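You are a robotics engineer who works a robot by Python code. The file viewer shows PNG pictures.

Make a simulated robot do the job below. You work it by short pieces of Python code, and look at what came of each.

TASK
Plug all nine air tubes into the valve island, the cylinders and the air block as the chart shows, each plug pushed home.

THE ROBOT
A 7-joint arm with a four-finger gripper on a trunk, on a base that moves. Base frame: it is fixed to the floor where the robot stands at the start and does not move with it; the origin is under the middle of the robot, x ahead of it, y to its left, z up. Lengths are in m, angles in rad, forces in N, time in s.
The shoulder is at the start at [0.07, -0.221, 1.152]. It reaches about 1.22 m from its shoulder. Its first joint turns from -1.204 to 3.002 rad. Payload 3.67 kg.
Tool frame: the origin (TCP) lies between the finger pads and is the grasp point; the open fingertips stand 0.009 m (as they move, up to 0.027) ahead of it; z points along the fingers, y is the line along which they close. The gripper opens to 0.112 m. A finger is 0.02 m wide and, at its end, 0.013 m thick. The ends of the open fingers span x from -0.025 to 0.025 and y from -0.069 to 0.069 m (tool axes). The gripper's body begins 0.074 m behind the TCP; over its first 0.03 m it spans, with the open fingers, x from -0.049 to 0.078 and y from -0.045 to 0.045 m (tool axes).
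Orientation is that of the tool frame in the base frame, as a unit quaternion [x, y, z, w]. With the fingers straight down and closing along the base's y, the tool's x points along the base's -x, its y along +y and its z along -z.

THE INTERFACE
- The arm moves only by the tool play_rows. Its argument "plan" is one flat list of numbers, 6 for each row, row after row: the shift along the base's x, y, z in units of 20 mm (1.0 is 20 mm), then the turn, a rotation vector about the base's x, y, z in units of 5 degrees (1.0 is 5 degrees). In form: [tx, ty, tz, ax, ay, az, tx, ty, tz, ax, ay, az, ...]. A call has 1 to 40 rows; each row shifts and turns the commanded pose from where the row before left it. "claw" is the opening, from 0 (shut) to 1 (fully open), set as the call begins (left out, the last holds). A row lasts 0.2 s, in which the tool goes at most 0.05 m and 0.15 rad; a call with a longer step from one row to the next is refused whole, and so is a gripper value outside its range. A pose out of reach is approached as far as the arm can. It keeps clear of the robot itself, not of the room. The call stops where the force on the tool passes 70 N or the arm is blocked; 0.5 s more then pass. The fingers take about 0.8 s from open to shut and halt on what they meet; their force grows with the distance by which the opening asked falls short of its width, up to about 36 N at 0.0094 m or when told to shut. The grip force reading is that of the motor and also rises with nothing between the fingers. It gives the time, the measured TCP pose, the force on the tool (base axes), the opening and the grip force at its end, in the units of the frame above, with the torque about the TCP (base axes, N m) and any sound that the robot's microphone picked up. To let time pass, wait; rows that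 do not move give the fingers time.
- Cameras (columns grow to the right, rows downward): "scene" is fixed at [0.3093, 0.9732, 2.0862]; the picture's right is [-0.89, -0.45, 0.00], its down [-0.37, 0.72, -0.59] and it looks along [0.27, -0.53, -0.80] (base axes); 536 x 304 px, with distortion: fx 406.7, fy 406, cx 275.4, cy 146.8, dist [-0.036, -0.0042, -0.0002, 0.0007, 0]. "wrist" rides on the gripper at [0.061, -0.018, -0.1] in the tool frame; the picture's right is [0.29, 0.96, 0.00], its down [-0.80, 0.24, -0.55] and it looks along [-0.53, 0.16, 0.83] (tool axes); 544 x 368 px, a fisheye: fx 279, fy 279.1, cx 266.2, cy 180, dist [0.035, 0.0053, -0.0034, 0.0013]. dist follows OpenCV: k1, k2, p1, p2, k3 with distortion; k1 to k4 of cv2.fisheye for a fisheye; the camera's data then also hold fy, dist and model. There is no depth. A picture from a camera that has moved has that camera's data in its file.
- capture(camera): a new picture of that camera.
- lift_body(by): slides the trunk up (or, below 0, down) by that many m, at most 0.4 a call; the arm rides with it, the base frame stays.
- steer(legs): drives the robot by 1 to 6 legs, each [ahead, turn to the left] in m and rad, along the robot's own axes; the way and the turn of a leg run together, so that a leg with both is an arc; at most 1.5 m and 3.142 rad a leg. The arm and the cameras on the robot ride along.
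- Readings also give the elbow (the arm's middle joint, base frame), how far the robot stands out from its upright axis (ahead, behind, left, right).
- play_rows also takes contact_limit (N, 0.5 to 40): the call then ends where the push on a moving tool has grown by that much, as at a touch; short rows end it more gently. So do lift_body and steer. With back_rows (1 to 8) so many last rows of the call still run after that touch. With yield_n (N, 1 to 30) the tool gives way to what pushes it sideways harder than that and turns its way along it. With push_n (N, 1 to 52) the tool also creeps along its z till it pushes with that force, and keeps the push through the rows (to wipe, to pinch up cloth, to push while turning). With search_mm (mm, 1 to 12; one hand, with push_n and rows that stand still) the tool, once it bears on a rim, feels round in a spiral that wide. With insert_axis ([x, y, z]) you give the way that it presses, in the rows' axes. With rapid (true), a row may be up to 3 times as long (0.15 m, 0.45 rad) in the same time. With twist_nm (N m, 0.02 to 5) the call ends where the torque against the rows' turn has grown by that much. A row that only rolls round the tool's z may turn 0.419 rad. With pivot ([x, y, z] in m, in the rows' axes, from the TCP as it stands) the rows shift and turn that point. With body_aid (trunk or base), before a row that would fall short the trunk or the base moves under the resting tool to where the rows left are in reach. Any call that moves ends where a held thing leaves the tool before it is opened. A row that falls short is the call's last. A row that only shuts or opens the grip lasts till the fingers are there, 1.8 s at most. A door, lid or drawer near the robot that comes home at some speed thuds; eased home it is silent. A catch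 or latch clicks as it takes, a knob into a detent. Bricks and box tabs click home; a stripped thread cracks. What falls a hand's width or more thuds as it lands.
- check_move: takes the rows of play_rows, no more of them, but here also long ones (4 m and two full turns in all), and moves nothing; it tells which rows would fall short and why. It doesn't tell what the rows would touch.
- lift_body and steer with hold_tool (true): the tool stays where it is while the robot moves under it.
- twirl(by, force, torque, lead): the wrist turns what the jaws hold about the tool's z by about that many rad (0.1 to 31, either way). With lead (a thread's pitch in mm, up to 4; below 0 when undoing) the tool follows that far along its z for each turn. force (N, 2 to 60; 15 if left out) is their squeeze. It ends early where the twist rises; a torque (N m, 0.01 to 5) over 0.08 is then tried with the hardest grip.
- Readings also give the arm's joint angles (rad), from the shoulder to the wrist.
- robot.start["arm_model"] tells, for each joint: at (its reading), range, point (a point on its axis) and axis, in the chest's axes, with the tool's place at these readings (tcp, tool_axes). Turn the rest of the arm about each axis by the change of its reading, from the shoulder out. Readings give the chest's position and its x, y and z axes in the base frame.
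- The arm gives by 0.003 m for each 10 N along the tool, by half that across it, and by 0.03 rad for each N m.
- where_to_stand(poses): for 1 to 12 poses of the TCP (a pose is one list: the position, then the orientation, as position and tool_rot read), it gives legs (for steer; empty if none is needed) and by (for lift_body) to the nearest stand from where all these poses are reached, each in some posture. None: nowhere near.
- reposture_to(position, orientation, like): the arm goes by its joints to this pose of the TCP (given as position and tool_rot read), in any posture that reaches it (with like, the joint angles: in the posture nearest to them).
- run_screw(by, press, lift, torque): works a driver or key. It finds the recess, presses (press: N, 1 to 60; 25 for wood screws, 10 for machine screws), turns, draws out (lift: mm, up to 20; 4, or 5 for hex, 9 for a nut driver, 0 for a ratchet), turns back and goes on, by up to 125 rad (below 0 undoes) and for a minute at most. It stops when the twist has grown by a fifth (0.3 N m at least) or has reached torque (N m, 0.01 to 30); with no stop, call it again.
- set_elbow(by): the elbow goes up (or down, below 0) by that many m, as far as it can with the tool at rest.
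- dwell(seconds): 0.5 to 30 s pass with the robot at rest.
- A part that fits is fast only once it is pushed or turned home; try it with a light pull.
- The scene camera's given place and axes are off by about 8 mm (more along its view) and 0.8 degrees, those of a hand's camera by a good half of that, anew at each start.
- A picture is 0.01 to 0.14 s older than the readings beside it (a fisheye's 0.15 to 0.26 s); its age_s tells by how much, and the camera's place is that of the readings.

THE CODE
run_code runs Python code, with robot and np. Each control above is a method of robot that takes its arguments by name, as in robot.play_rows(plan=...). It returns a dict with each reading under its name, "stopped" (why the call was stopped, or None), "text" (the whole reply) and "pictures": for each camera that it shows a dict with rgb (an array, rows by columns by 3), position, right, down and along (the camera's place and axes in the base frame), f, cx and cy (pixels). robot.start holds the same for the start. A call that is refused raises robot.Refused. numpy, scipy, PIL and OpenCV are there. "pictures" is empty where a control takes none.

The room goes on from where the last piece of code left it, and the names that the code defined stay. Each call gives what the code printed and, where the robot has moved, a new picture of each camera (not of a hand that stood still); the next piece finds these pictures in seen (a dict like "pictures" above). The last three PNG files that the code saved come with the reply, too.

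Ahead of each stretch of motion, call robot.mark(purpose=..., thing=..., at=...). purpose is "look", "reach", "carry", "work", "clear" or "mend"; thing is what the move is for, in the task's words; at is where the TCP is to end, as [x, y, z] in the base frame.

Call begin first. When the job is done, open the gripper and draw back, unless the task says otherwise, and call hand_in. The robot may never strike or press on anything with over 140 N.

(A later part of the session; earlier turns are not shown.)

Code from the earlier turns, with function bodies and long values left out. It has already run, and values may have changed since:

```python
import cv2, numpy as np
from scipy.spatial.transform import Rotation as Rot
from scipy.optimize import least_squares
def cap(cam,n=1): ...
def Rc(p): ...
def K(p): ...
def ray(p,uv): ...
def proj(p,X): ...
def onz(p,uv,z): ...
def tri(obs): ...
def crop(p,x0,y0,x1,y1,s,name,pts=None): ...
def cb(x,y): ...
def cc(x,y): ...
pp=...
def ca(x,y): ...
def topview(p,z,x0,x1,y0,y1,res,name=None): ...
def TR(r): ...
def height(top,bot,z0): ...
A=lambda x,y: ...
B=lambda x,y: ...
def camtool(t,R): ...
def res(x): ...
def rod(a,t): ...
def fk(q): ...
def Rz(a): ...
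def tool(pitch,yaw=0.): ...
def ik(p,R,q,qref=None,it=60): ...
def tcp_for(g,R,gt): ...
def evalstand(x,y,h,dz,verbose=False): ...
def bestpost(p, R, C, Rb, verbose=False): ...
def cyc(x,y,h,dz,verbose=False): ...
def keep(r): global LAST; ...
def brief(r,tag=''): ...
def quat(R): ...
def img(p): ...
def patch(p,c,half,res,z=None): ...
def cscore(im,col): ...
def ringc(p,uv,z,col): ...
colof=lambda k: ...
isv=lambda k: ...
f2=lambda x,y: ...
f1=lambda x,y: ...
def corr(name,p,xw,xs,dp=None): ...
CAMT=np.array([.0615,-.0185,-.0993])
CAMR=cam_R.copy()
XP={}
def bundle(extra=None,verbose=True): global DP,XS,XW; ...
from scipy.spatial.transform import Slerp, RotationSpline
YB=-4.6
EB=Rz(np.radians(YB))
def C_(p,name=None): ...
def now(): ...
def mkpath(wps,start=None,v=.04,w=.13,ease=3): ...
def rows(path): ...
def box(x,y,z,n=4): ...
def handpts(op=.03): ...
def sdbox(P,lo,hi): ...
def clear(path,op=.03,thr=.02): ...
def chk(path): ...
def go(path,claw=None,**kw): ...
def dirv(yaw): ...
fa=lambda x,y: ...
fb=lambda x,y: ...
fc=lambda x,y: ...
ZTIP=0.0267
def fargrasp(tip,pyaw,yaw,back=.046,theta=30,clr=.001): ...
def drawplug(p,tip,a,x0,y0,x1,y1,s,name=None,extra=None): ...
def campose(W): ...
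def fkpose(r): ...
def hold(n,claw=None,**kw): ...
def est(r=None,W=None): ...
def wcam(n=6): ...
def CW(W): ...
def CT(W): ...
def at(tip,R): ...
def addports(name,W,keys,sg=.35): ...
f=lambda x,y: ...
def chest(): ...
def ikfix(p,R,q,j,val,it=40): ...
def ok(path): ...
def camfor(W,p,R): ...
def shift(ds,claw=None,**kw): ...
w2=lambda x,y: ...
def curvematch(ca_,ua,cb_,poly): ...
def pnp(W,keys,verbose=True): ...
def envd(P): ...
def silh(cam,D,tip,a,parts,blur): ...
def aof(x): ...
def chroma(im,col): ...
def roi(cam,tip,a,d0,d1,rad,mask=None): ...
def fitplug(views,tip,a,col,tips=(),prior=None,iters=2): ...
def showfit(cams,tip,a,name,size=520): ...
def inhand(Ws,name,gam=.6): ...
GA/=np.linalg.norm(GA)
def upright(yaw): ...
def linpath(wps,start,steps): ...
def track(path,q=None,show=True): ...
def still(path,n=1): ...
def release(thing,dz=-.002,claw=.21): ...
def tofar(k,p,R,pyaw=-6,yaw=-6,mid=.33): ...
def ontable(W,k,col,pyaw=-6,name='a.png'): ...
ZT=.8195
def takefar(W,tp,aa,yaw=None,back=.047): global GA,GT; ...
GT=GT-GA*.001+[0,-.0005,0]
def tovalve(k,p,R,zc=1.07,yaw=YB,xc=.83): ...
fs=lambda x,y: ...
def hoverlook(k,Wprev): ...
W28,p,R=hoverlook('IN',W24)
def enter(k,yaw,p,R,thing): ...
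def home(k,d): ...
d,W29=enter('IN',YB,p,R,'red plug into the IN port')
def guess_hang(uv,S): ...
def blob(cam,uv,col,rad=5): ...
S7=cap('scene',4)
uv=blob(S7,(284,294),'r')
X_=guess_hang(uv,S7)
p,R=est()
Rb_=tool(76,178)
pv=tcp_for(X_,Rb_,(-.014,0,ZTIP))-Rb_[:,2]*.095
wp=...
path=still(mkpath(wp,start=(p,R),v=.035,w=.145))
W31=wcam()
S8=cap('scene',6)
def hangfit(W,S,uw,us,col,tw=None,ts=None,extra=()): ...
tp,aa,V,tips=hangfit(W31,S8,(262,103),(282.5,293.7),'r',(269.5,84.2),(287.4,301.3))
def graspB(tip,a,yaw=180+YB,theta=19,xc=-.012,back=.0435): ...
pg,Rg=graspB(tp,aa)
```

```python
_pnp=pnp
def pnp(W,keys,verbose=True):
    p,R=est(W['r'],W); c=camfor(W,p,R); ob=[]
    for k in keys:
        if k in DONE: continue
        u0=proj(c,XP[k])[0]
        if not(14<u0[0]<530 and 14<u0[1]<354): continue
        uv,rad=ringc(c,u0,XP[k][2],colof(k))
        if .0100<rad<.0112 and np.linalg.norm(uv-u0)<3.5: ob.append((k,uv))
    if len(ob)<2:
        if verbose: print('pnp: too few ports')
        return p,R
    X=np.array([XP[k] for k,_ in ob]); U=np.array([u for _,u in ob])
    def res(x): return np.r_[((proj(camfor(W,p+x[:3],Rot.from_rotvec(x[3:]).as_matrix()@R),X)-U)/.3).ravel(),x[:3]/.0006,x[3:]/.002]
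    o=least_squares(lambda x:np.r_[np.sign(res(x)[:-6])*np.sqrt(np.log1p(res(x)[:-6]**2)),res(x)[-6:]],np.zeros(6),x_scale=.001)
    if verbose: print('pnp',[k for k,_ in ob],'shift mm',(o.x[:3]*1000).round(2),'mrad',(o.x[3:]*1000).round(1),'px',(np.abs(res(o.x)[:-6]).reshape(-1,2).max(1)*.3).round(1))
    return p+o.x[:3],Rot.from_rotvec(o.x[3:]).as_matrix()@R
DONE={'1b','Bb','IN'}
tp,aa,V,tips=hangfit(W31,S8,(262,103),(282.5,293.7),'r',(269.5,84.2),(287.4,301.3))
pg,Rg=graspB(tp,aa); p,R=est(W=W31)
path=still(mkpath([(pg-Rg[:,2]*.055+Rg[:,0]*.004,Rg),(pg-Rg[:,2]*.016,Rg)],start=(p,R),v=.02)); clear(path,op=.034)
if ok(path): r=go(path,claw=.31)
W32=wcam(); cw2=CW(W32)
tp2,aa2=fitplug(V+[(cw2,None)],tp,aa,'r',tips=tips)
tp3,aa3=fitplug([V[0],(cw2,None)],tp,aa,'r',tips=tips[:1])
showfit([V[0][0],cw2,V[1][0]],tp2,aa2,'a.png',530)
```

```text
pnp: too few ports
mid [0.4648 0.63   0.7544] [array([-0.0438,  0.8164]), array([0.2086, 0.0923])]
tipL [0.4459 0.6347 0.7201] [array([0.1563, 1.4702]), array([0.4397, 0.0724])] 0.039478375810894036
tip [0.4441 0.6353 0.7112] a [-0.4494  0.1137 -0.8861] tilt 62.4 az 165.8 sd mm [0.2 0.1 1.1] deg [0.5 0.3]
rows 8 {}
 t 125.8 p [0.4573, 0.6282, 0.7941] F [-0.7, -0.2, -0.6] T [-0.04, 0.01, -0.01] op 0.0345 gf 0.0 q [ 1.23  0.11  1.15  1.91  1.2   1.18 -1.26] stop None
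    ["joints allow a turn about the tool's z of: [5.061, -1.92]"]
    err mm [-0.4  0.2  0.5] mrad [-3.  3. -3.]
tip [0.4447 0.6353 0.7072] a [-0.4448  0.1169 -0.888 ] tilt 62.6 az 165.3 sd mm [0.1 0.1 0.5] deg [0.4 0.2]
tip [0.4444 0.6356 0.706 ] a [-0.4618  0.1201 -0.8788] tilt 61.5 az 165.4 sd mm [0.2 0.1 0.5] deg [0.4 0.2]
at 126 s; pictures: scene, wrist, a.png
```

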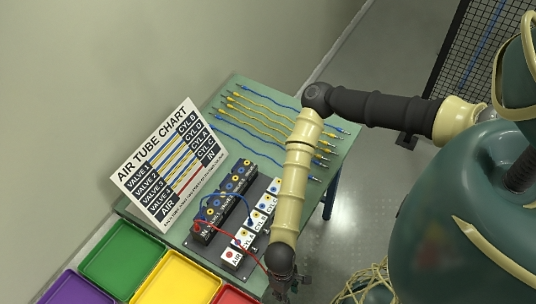

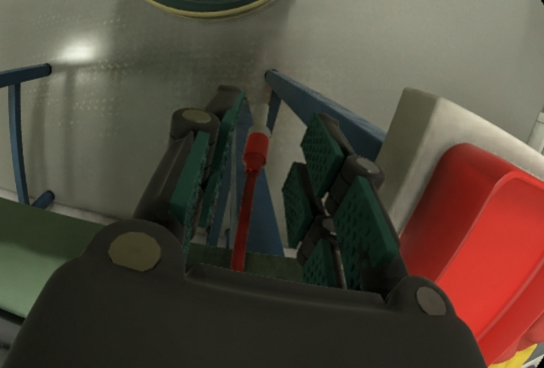

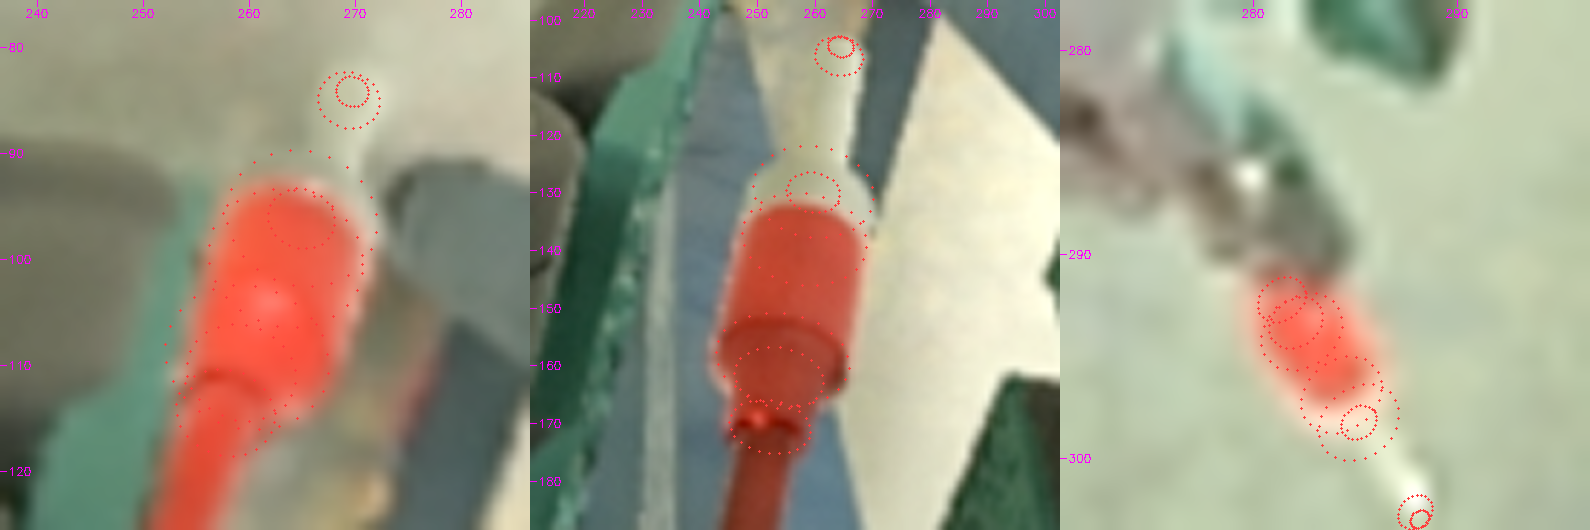

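```python
def takeB(W,tp,aa,V,tips,col,**kw):
    global GT,GA
    p,R=est(W['r'],W); pg,Rg=graspB(tp,aa,**kw); path=still(mkpath([(pg,Rg)],start=(p,R),v=.01,ease=1)); clear(path,op=.03,thr=.008)
    r=go(path,contact_limit=5)
    Wa=wcam(); ca=CW(Wa); pa,Ra=est(W=Wa)
    r=hold(2,0.0); Wb=wcam()
    # plug in the tool frame: depth from all views, direction of sight from the last one
    t0,a0=Ra.T@(tp-pa),Ra.T@aa; ct=CT(Wa); dv=(t0-a0*.045-ct['position']); dv/=np.linalg.norm(dv); d0=(t0-a0*.045)@dv
    t1,a1=fitplug([(ct,None)],t0,a0,col,prior=lambda t,a:np.r_[((t-a*.045)@dv-d0)/.0002,(a-a0)/.004])
    print('before close',t0,a0,'->',t1,a1)
    GT=t1.copy(); GA=a1.copy(); GT[1]-=(t1-a1*.048)[1]
    p,R=est(W=Wb); inhand([Wa,Wb],'a.png'); return Wb,p,R
tp2=tp2+[0,0,.001]
W33,p,R=takeB(W32,tp2,aa2,V,tips,'r'); print(GT,GA,'crossing',(GT[2]-ZTIP)/GA[2])
```

```text
rows 3 {}
 t 127.3 p [0.4559, 0.6286, 0.7741] F [0.4, -0.8, 1.4] T [0.04, 0.05, -0.03] op 0.0345 gf 0.1 q [ 1.2   0.11  1.14  1.89  1.17  1.16 -1.26] stop None
    ["joints allow a turn about the tool's z of: [5.236, -1.92]"]
    err mm [ 0.1 -0.5 -0.7] mrad [ 2. -1. -3.]
 t 128.3 p [0.4552, 0.6284, 0.7747] F [1.6, -0.4, 0.1] T [-0.02, -0.02, -0.01] op 0.0144 gf 36.0 q [ 1.2   0.11  1.14  1.89  1.17  1.16 -1.26] stop None
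    ['mean force: [0.06, -0.07, -0.09]', "joints allow a turn about the tool's z of: [5.236, -1.92]"]
tip [0.0025 0.0011 0.0676] a [0.3278 0.0037 0.9447] tilt -70.9 az 0.6 sd mm [0.1 0.1 0.2] deg [0.2 0.2]
before close [ 0.0031 -0.0004  0.0679] [0.3273 0.0018 0.9449] -> [0.0025 0.0011 0.0676] [0.3278 0.0037 0.9447]
[0.0025 0.0002 0.0676] [0.3278 0.0037 0.9447] crossing 0.04326923011674103
at 128 s; pictures: scene, wrist, a.png
```

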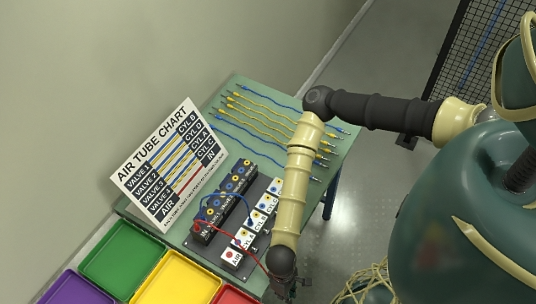

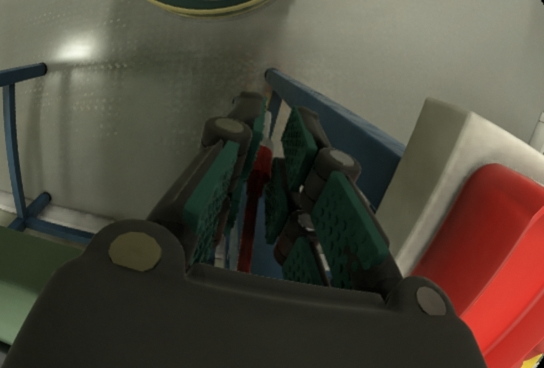

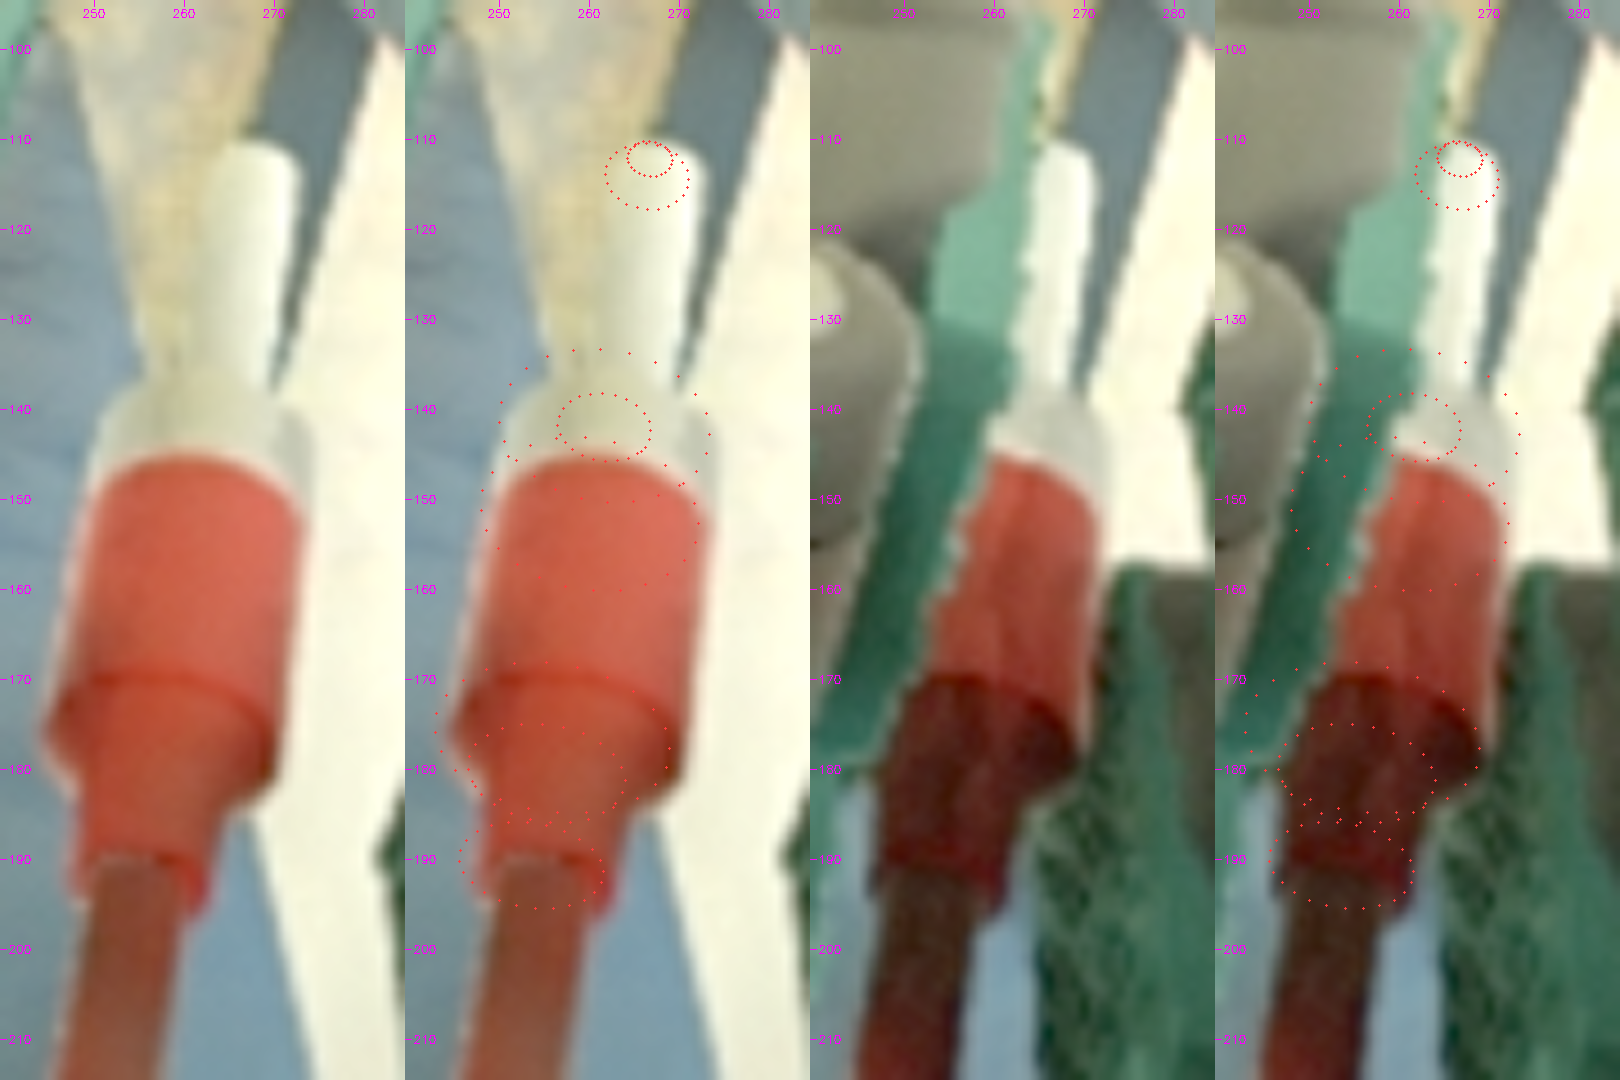

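```python
def tocyl(k,p,R,yaw=180+YB,zc=.935):
    P=XP[k]; Ri=upright(yaw); t0=p+R@GT; ex=(XP['corner']@EB)[0]; edge=lambda y:(ex+np.sin(np.radians(4.6))*y)/np.cos(np.radians(4.6))
    Rm=Slerp([0,1],Rot.from_matrix([R,Ri]))
    x1=min(t0[0]+.005,edge(t0[1])-.035)
    return [at((x1,t0[1],max(t0[2]+.05,.80)),Rm(.15).as_matrix()),at((x1+.03,t0[1]*.8+P[1]*.2,.885),Rm(.45).as_matrix()),at((P[0]-.07,P[1]*.9+t0[1]*.1,zc),Rm(.85).as_matrix()),at(P+[-.004,0,.04],Ri),at(P+[0,0,.02],Ri)]
def tipclear(path):
    best={}
    for p_,R_ in zip(*path):
        X=np.array([p_+R_.as_matrix()@(GT-GA*d) for d in (0,.02,.04)])
        for k,v in envd(X).items(): best[k]=min(best.get(k,9),round(float(v.min()),3))
    print('tip clearance',{k:v for k,v in best.items() if v<.03})
wp=tocyl('AIR',p,R); path=still(mkpath(wp,start=(p,R),v=.03)); clear(path,op=.014); tipclear(path); track(path)
robot.mark(purpose='carry',thing='red air tube to the AIR port',at=[float(v) for v in wp[-1][0]])
if ok(path): r=go(path)
W34,p,R=hoverlook('AIR',W33)
```

```text
rows 16 {('box', 'table'): (0.0192, 0)}
tip clearance {'cyl': 0.02}
q min [ 1.21  0.08  1.14  1.9   1.08  1.17 -1.25] max [ 1.56  0.11  1.3   2.11  1.21  1.42 -1.09] end [ 1.53  0.08  1.24  1.91  1.08  1.37 -1.24]
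 t 131.9 p [0.6345, 0.6261, 0.9621] F [-0.5, -0.6, -1.3] T [0.0, -0.04, -0.03] op 0.0144 gf 35.3 q [ 1.54  0.08  1.23  1.92  1.09  1.36 -1.24] stop None
    ["joints allow a turn about the tool's z of: [4.887, -1.92]"]
    err mm [ 0.1  0.5 -0.9] mrad [3. 4. 3.]
pnp ['1y', '2b', '2y', '3b', 'Ab', 'Ay', 'By', 'Cb'] shift mm [-0.14 -0.5   1.17] mrad [-2.1 -1.2  0.4] px [0.2 0.1 0.1 0.  0.1 0.1 0.1 0.1]
tip [ 0.7566 -0.0751 20.3952] [-0.0003  0.0006 -1.    ] tip px [[266.5156 113.4105]]
at 132 s; pictures: scene, wrist, a.png, b.png
```

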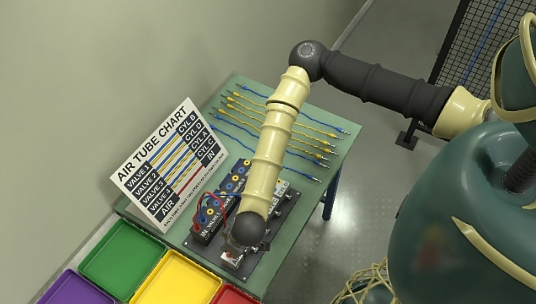

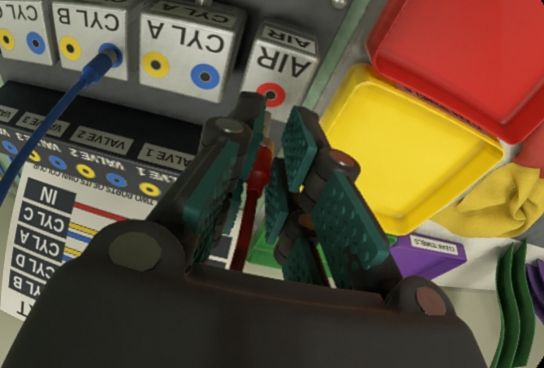

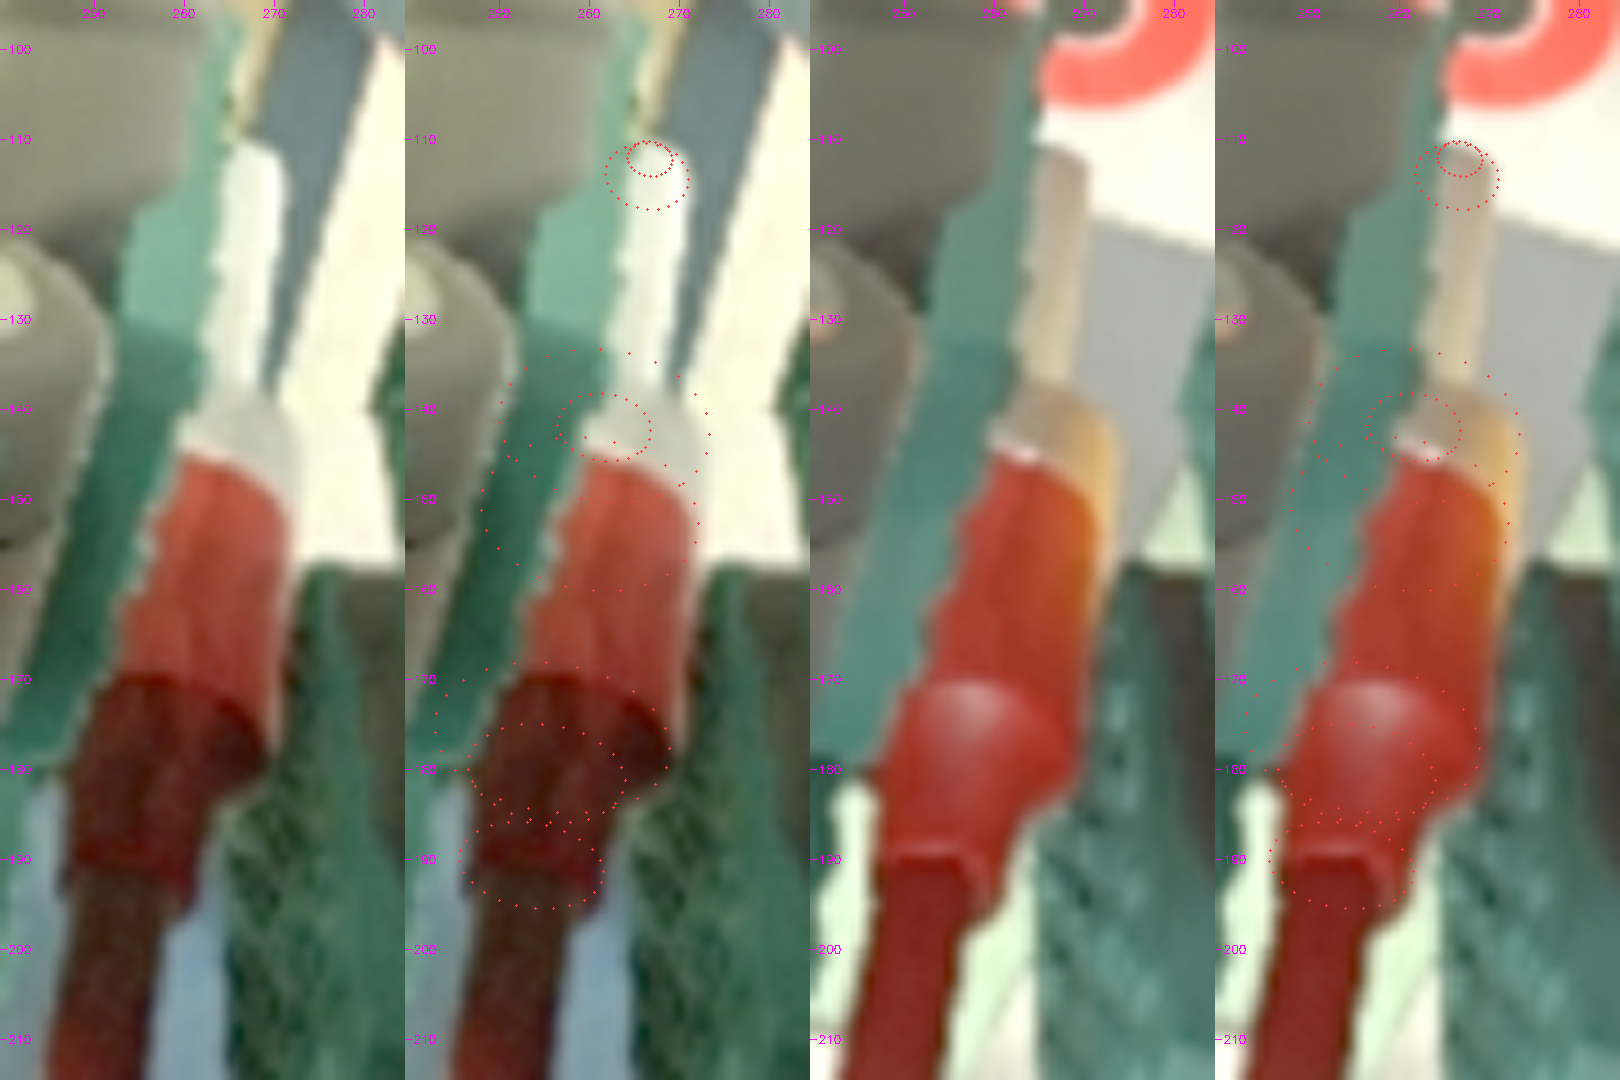

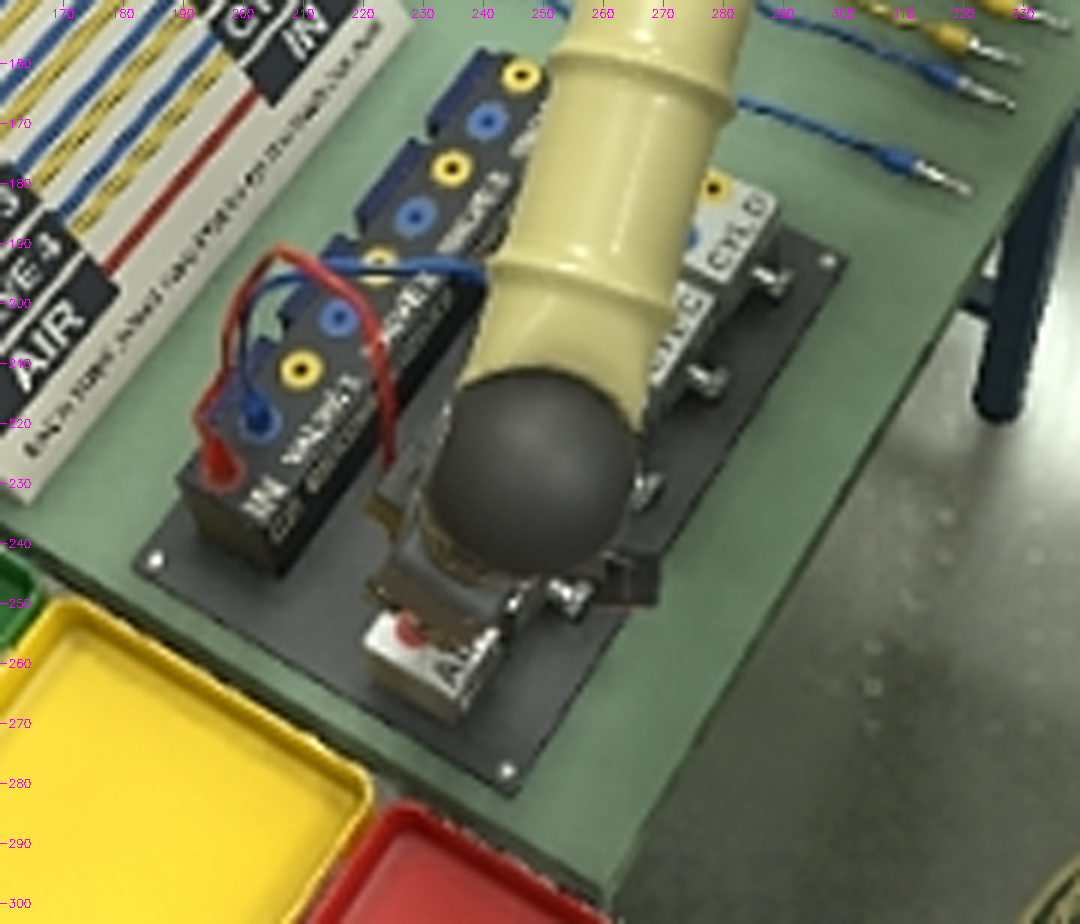

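```python
def plugin(k,yaw,p,R,thing,Wprev):
    d,Wa=enter(k,yaw,p,R,thing)
    if d[2]<-.005:
        snap,Wb,p,R=home(k,d+[0,0,.0005]); inhand([Wa,Wb],'a.png')
        if snap: DONE.add(k)
        return snap,Wb,p,R
    inhand([Wprev,Wa],'a.png'); p,R=pnp(Wa,list(pp)); print('hole px',proj(camfor(Wa,p,R),XP[k]),'tip px',proj(CT(Wa),GT)); return False,Wa,p,R
snap,W35,p,R=plugin('AIR',180+YB,p,R,'second red plug into the AIR port',W34)
```

```text
t 133.7 p [0.6327, 0.6262, 0.9318] F [0.6, 0.6, 3.8] T [0.09, -0.13, 0.06] op 0.0144 gf 35.9 q [ 1.5   0.07  1.2   1.89  1.03  1.34 -1.23] stop None
    ["joints allow a turn about the tool's z of: [5.236, -1.92]"]
    err mm [-1.7  0.6 -0.2] mrad [ 8. -6.  4.]
tip [-0.7735  0.1103 -9.4416]
 t 135.5 p [0.6337, 0.6262, 0.9134] F [1.2, 0.3, 18.3] T [0.02, -0.32, -0.04] op 0.0144 gf 35.6 q [ 1.48  0.06  1.18  1.88  1.01  1.33 -1.22] stop None
    ["joints allow a turn about the tool's z of: [5.236, -2.094]", 'heard: snap']
SNAP tip [  0.0288   0.309  -28.7269] corner [-34.9179   2.869    2.0623]
 t 136.4 p [0.6342, 0.6259, 0.9138] F [4.4, 3.4, -7.5] T [0.18, -0.02, 0.07] op 0.0144 gf 35.8 q [ 1.48  0.07  1.19  1.88  1.02  1.32 -1.23] stop None
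    ['mean force: [3.87, 3.93, -8.05]', "joints allow a turn about the tool's z of: [5.236, -2.094]"]
pulled: tip [ -0.5047   0.2601 -28.6601]
at 136 s; pictures: scene, wrist, a.png
```

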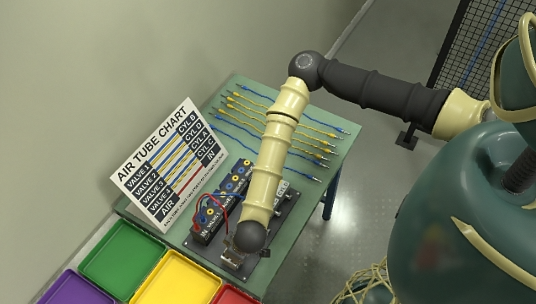

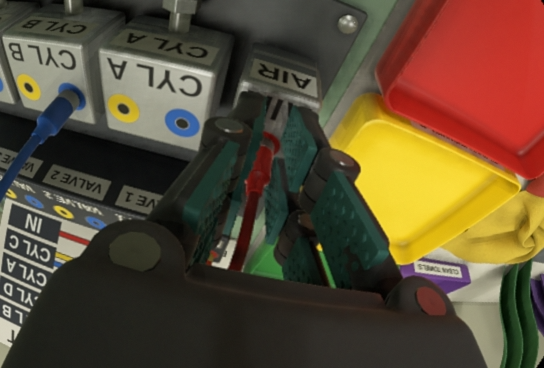

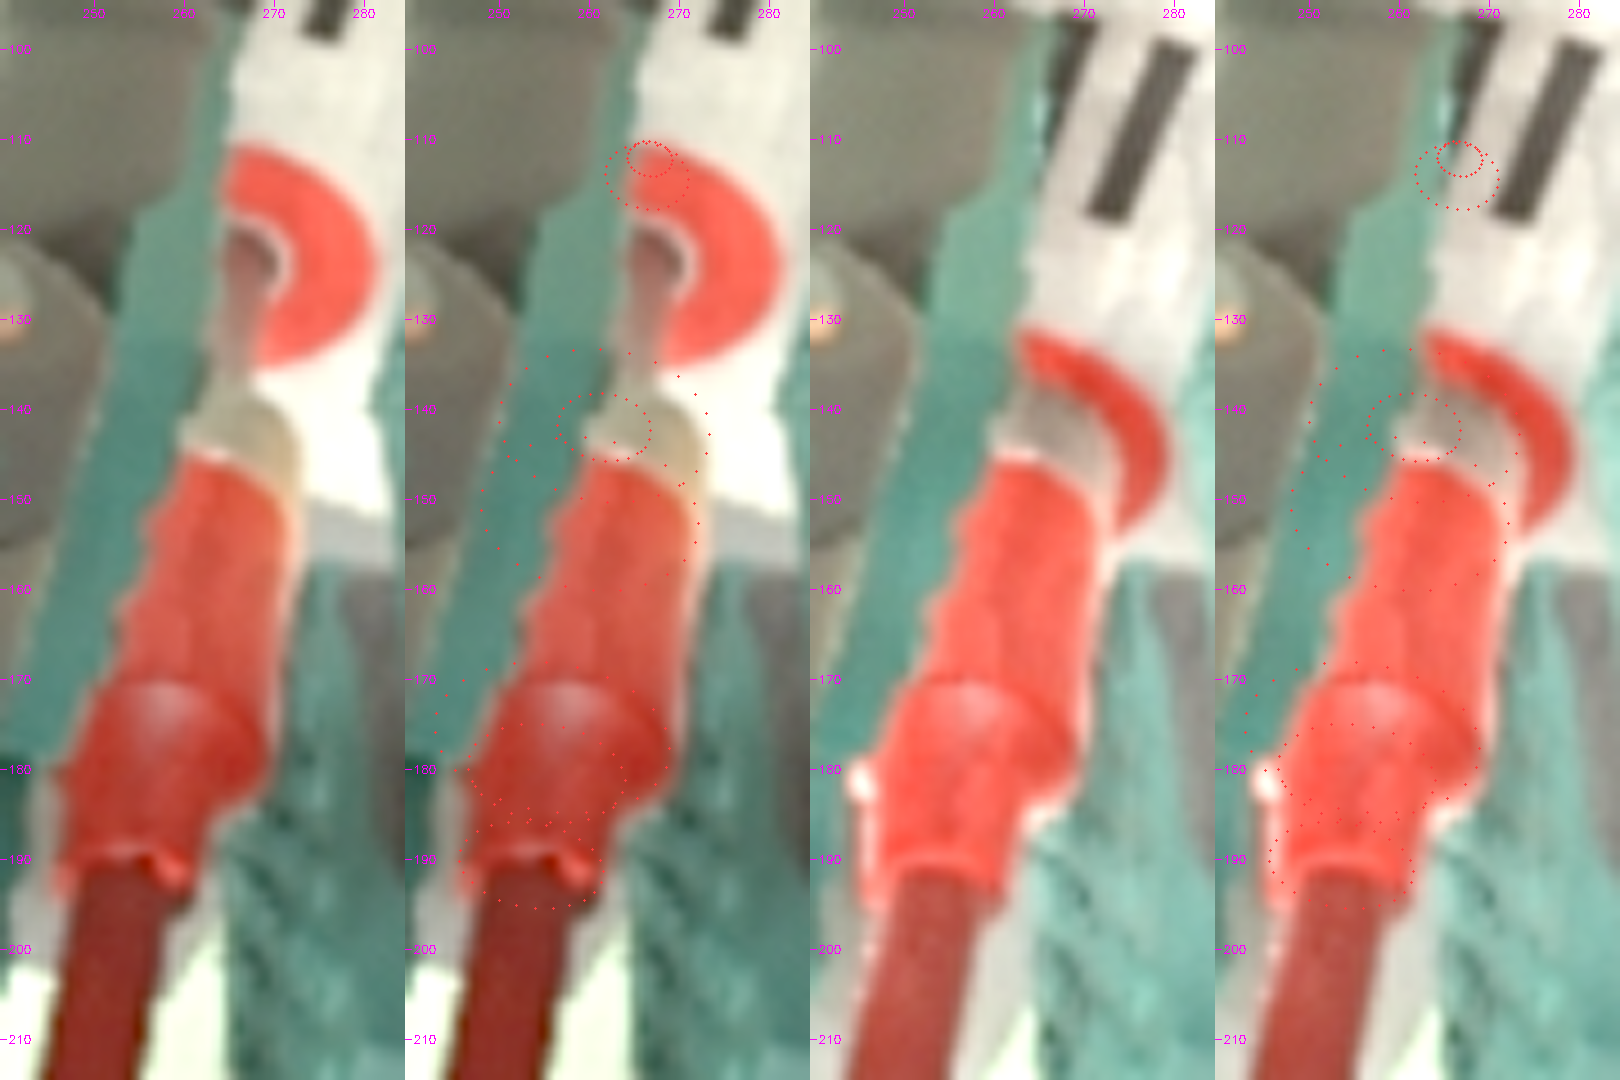

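```python
def nextfar(k,col,thing,prev,claw=.215,pyaw=-6):
    release(prev,claw=claw)
    p,R=est()
    wp,pg,Rg=tofar(k,p,R,pyaw=pyaw,yaw=pyaw)
    if p[1]>.45: wp.insert(1,((.565,p[1]-.05,1.03),tool(100,165)))
    robot.mark(purpose='reach',thing=thing,at=[float(v) for v in pg])
    path=still(mkpath(wp,start=(p,R),v=.04,w=.145)); clear(path,op=.026,thr=.012); Q=track(path)
    assert Q[:,5].min()>.2 and ok(path)
    r=go(path)
    W=wcam(); tp,aa=ontable(W,k,col,pyaw); return W,tp,aa
W36,tp,aa=nextfar('f6','y','far plug of the first yellow air tube','second red plug')
```

```text
t 138.1 p [0.633, 0.6256, 0.9146] F [-0.5, 0.1, -0.2] T [0.01, 0.02, 0.0] op 0.0242 gf 0.1 q [ 1.48  0.06  1.18  1.88  1.02  1.33 -1.23] stop None
    ["joints allow a turn about the tool's z of: [5.236, -2.094]"]
rows 37 {('tips', 'cyl'): (0.0018, 0)}
q min [ 1.04  0.06  1.19  1.41  0.08  0.67 -1.22] max [1.58 1.2  1.66 2.28 1.46 1.47 1.42] end [1.04 0.72 1.66 1.41 0.08 0.67 1.42]
 t 145.9 p [0.9836, 0.0944, 0.8698] F [-0.6, -0.4, 0.4] T [-0.02, 0.0, 0.03] op 0.0235 gf 0.0 q [1.02 0.72 1.68 1.41 0.08 0.67 1.42] stop None
    ["joints allow a turn about the tool's z of: [2.269, -6.283]"]
    err mm [-1.6 -0.2  0.3] mrad [ 3.  1. -4.]
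tip [1.0462 0.087  0.8259] a [ 0.9966 -0.0821  0.0004] tilt -0.0 az 355.3 sd mm [0.1 0.1 0.1] deg [0.1 0.2]
moved [-1.2574 -1.1069  0.0245]
at 146 s; pictures: scene, wrist, a.png
```

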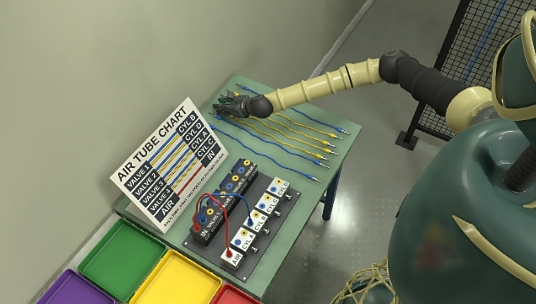

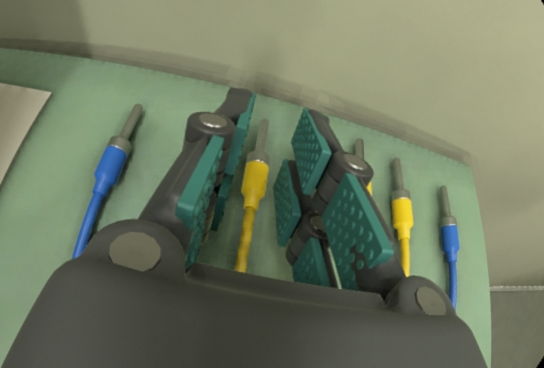

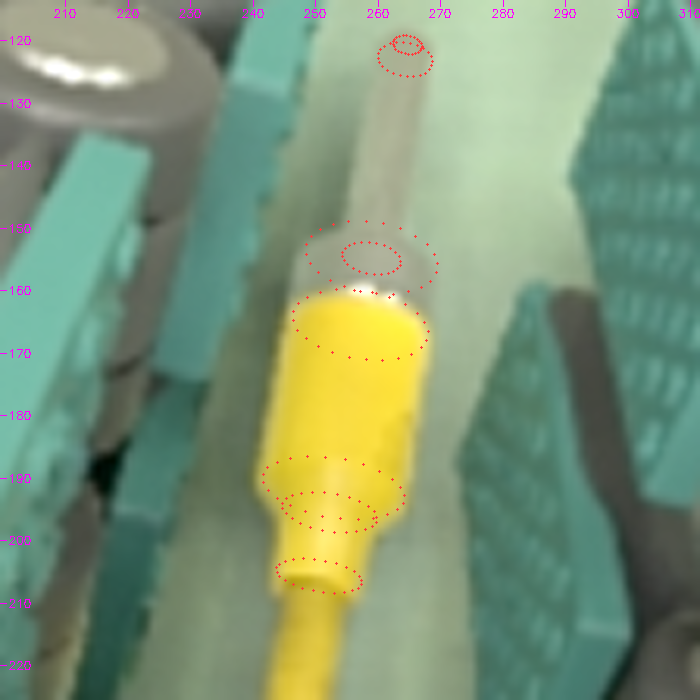

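```python
W37,p,R=takefar(W36,tp,aa,back=.048); inhand([W37],'a.png')
def tovalve(k,p,R,yland,zc=1.165,xc=.725,yaw=YB):
    t0=p+R@GT; y0=t0[1]; P=XP[k]; Ri=upright(yaw)
    return [at(t0+[-.008,0,.04],tool(31,-8)),at((.965,y0,.98),tool(38,-16)),at((.85,y0+.01,1.10),tool(72,-16)),at((xc+.02,y0+.06,zc),tool(103,-10)),
            at((xc,yland-.04,zc),tool(115,-6)),at((P[0]-.012,yland,1.07),Ri),at((P[0]+.006,(P[1]*2+yland)/3,.975),Ri),at(P+[0,0,.04],Ri),at(P+[0,0,.02],Ri)]
wp=tovalve('1y',p,R,.45)
path=still(mkpath(wp,start=(p,R),v=.028,w=.12,ease=4)); clear(path,op=.014); Q=track(path); print(len(Q))
Cc,A=chest(); print('elbow end',A@fk(Q[-1])[2][3]+Cc)
```

```text
t 146.8 p [0.9899, 0.0911, 0.8553] F [1.0, 0.6, 0.8] T [-0.05, 0.01, 0.01] op 0.0235 gf 0.0 q [1.02 0.71 1.67 1.37 0.07 0.62 1.42] stop None
    ["joints allow a turn about the tool's z of: [2.443, -6.283]"]
    err mm [ 2.1 -0.7 -0. ] mrad [ 3.  1. -4.]
 t 147.6 p [0.9899, 0.0906, 0.8555] F [0.3, -0.3, 0.1] T [-0.02, 0.01, -0.02] op 0.0135 gf 35.4 q [1.02 0.71 1.67 1.37 0.05 0.62 1.43] stop None
    ['mean force: [0.11, -0.16, 0.75]', "joints allow a turn about the tool's z of: [2.443, -6.283]"]
GT [ 0.0025 -0.0018  0.0638] GA [ 0.4961 -0.0045  0.8683]
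rows 42 {('tips', 'table'): (0.0009, 0), ('links', 'table'): (0.0189, 0)}
q min [1.02 0.09 1.63 1.1  0.07 0.64 0.94] max [1.52 0.89 1.81 1.81 1.93 1.94 1.42] end [1.3  0.09 1.63 1.1  1.74 1.78 0.99]
42
elbow end [0.5848 0.1725 1.2183]
at 148 s; pictures: scene, wrist, a.png
```

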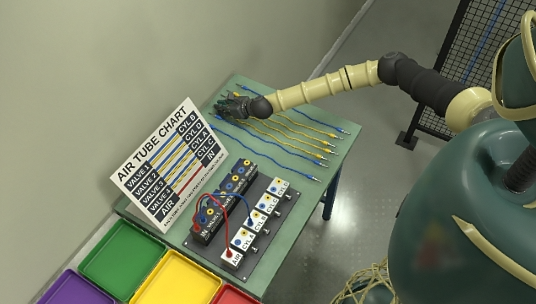

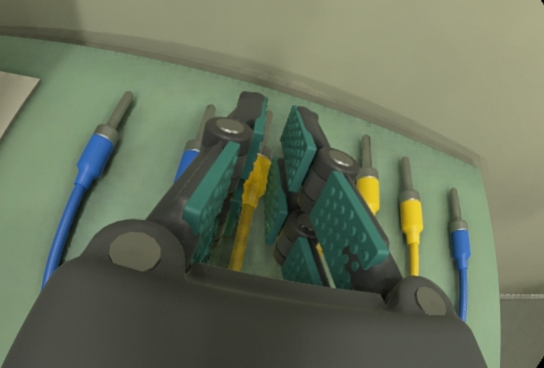

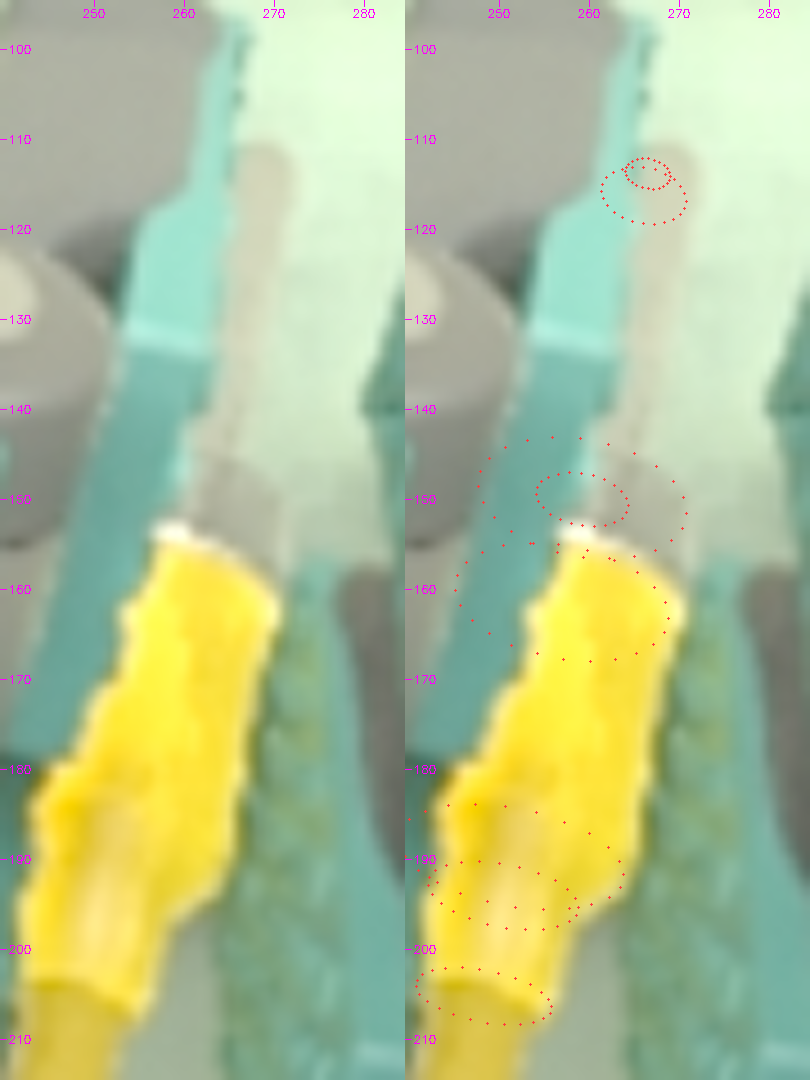

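```python
def nudge(du,dv):
    "move the model tip by so many pixels, across the line of sight"
    global GT
    c=corr('',camtool(CAMT,CAMR),XW,XS); u=proj(c,GT)[0]; d=np.linalg.norm(GT-c['position'])
    GT=c['position']+ray(c,u+[du,dv])[0]*d; print('GT',GT)
nudge(1.0,-1.7)
def tovalve(k,p,R,yland,zc=1.16,xc=.735,yaw=YB):
    t0=p+R@GT; y0=t0[1]; P=XP[k]; Ri=upright(yaw)
    return [at(t0+[-.008,0,.04],tool(31,-8)),at((.965,y0,.98),tool(38,-16)),at((.855,y0+.01,1.10),tool(68,-16)),at((xc+.02,y0+(yland-y0)*.2,zc),tool(94,-10)),
            at((xc,y0+(yland-y0)*.88,zc),tool(104,-5)),at((P[0]-.012,yland,1.07),tool(115,-3)),at((P[0]+.006,(P[1]*2+yland)/3,.975),Ri),at(P+[0,0,.04],Ri),at(P+[0,0,.02],Ri)]
def carryV(k,p,R,yland,thing,Wprev,**kw):
    wp=tovalve(k,p,R,yland,**kw)
    path=still(mkpath(wp,start=(p,R),v=.03,w=.125,ease=4)); clear(path,op=.014,thr=.012); Q=track(path)
    robot.mark(purpose='carry',thing=thing,at=[float(v) for v in wp[-1][0]])
    assert len(Q)<=40 and Q[:,5].min()>.2 and ok(path)
    r=go(path); print('elbow',r['elbow'])
    return hoverlook(k,Wprev)
W38,p,R=carryV('1y',p,R,.45,'first yellow air tube to the yellow port of valve 1',W37)
```

```text
GT [0.0037 0.0003 0.0642]
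rows 38 {('tips', 'table'): (0.0009, 0)}
q min [1.02 0.09 1.65 1.1  0.07 0.64 0.99] max [1.53 0.9  1.82 1.82 1.8  1.88 1.42] end [1.29 0.09 1.65 1.1  1.73 1.79 0.99]
 t 155.5 p [0.804, 0.5274, 0.9765] F [-0.7, -1.1, -0.3] T [0.01, -0.04, 0.01] op 0.0135 gf 35.7 q [1.42 0.09 1.43 1.1  1.93 1.66 0.96] stop None
    ["joints allow a turn about the tool's z of: [2.094, -4.014]"]
    err mm [-1.2 -0.3  0.6] mrad [6. 3. 0.]
elbow [0.5982, 0.1717, 1.2694]
pnp ['1y', '2b', '2y', '3b', '3y', '4b', '4y', 'Db', 'Dy'] shift mm [0.18 0.74 0.06] mrad [0.5 0.4 0.3] px [0.6 0.5 0.2 0.2 0.  0.  0.1 0.  0.1]
tip [ 0.3292  0.5734 21.6772] [-0.0041  0.0058 -1.    ] tip px [[267.2372 113.6684]]
at 156 s; pictures: scene, wrist, a.png, b.png
```

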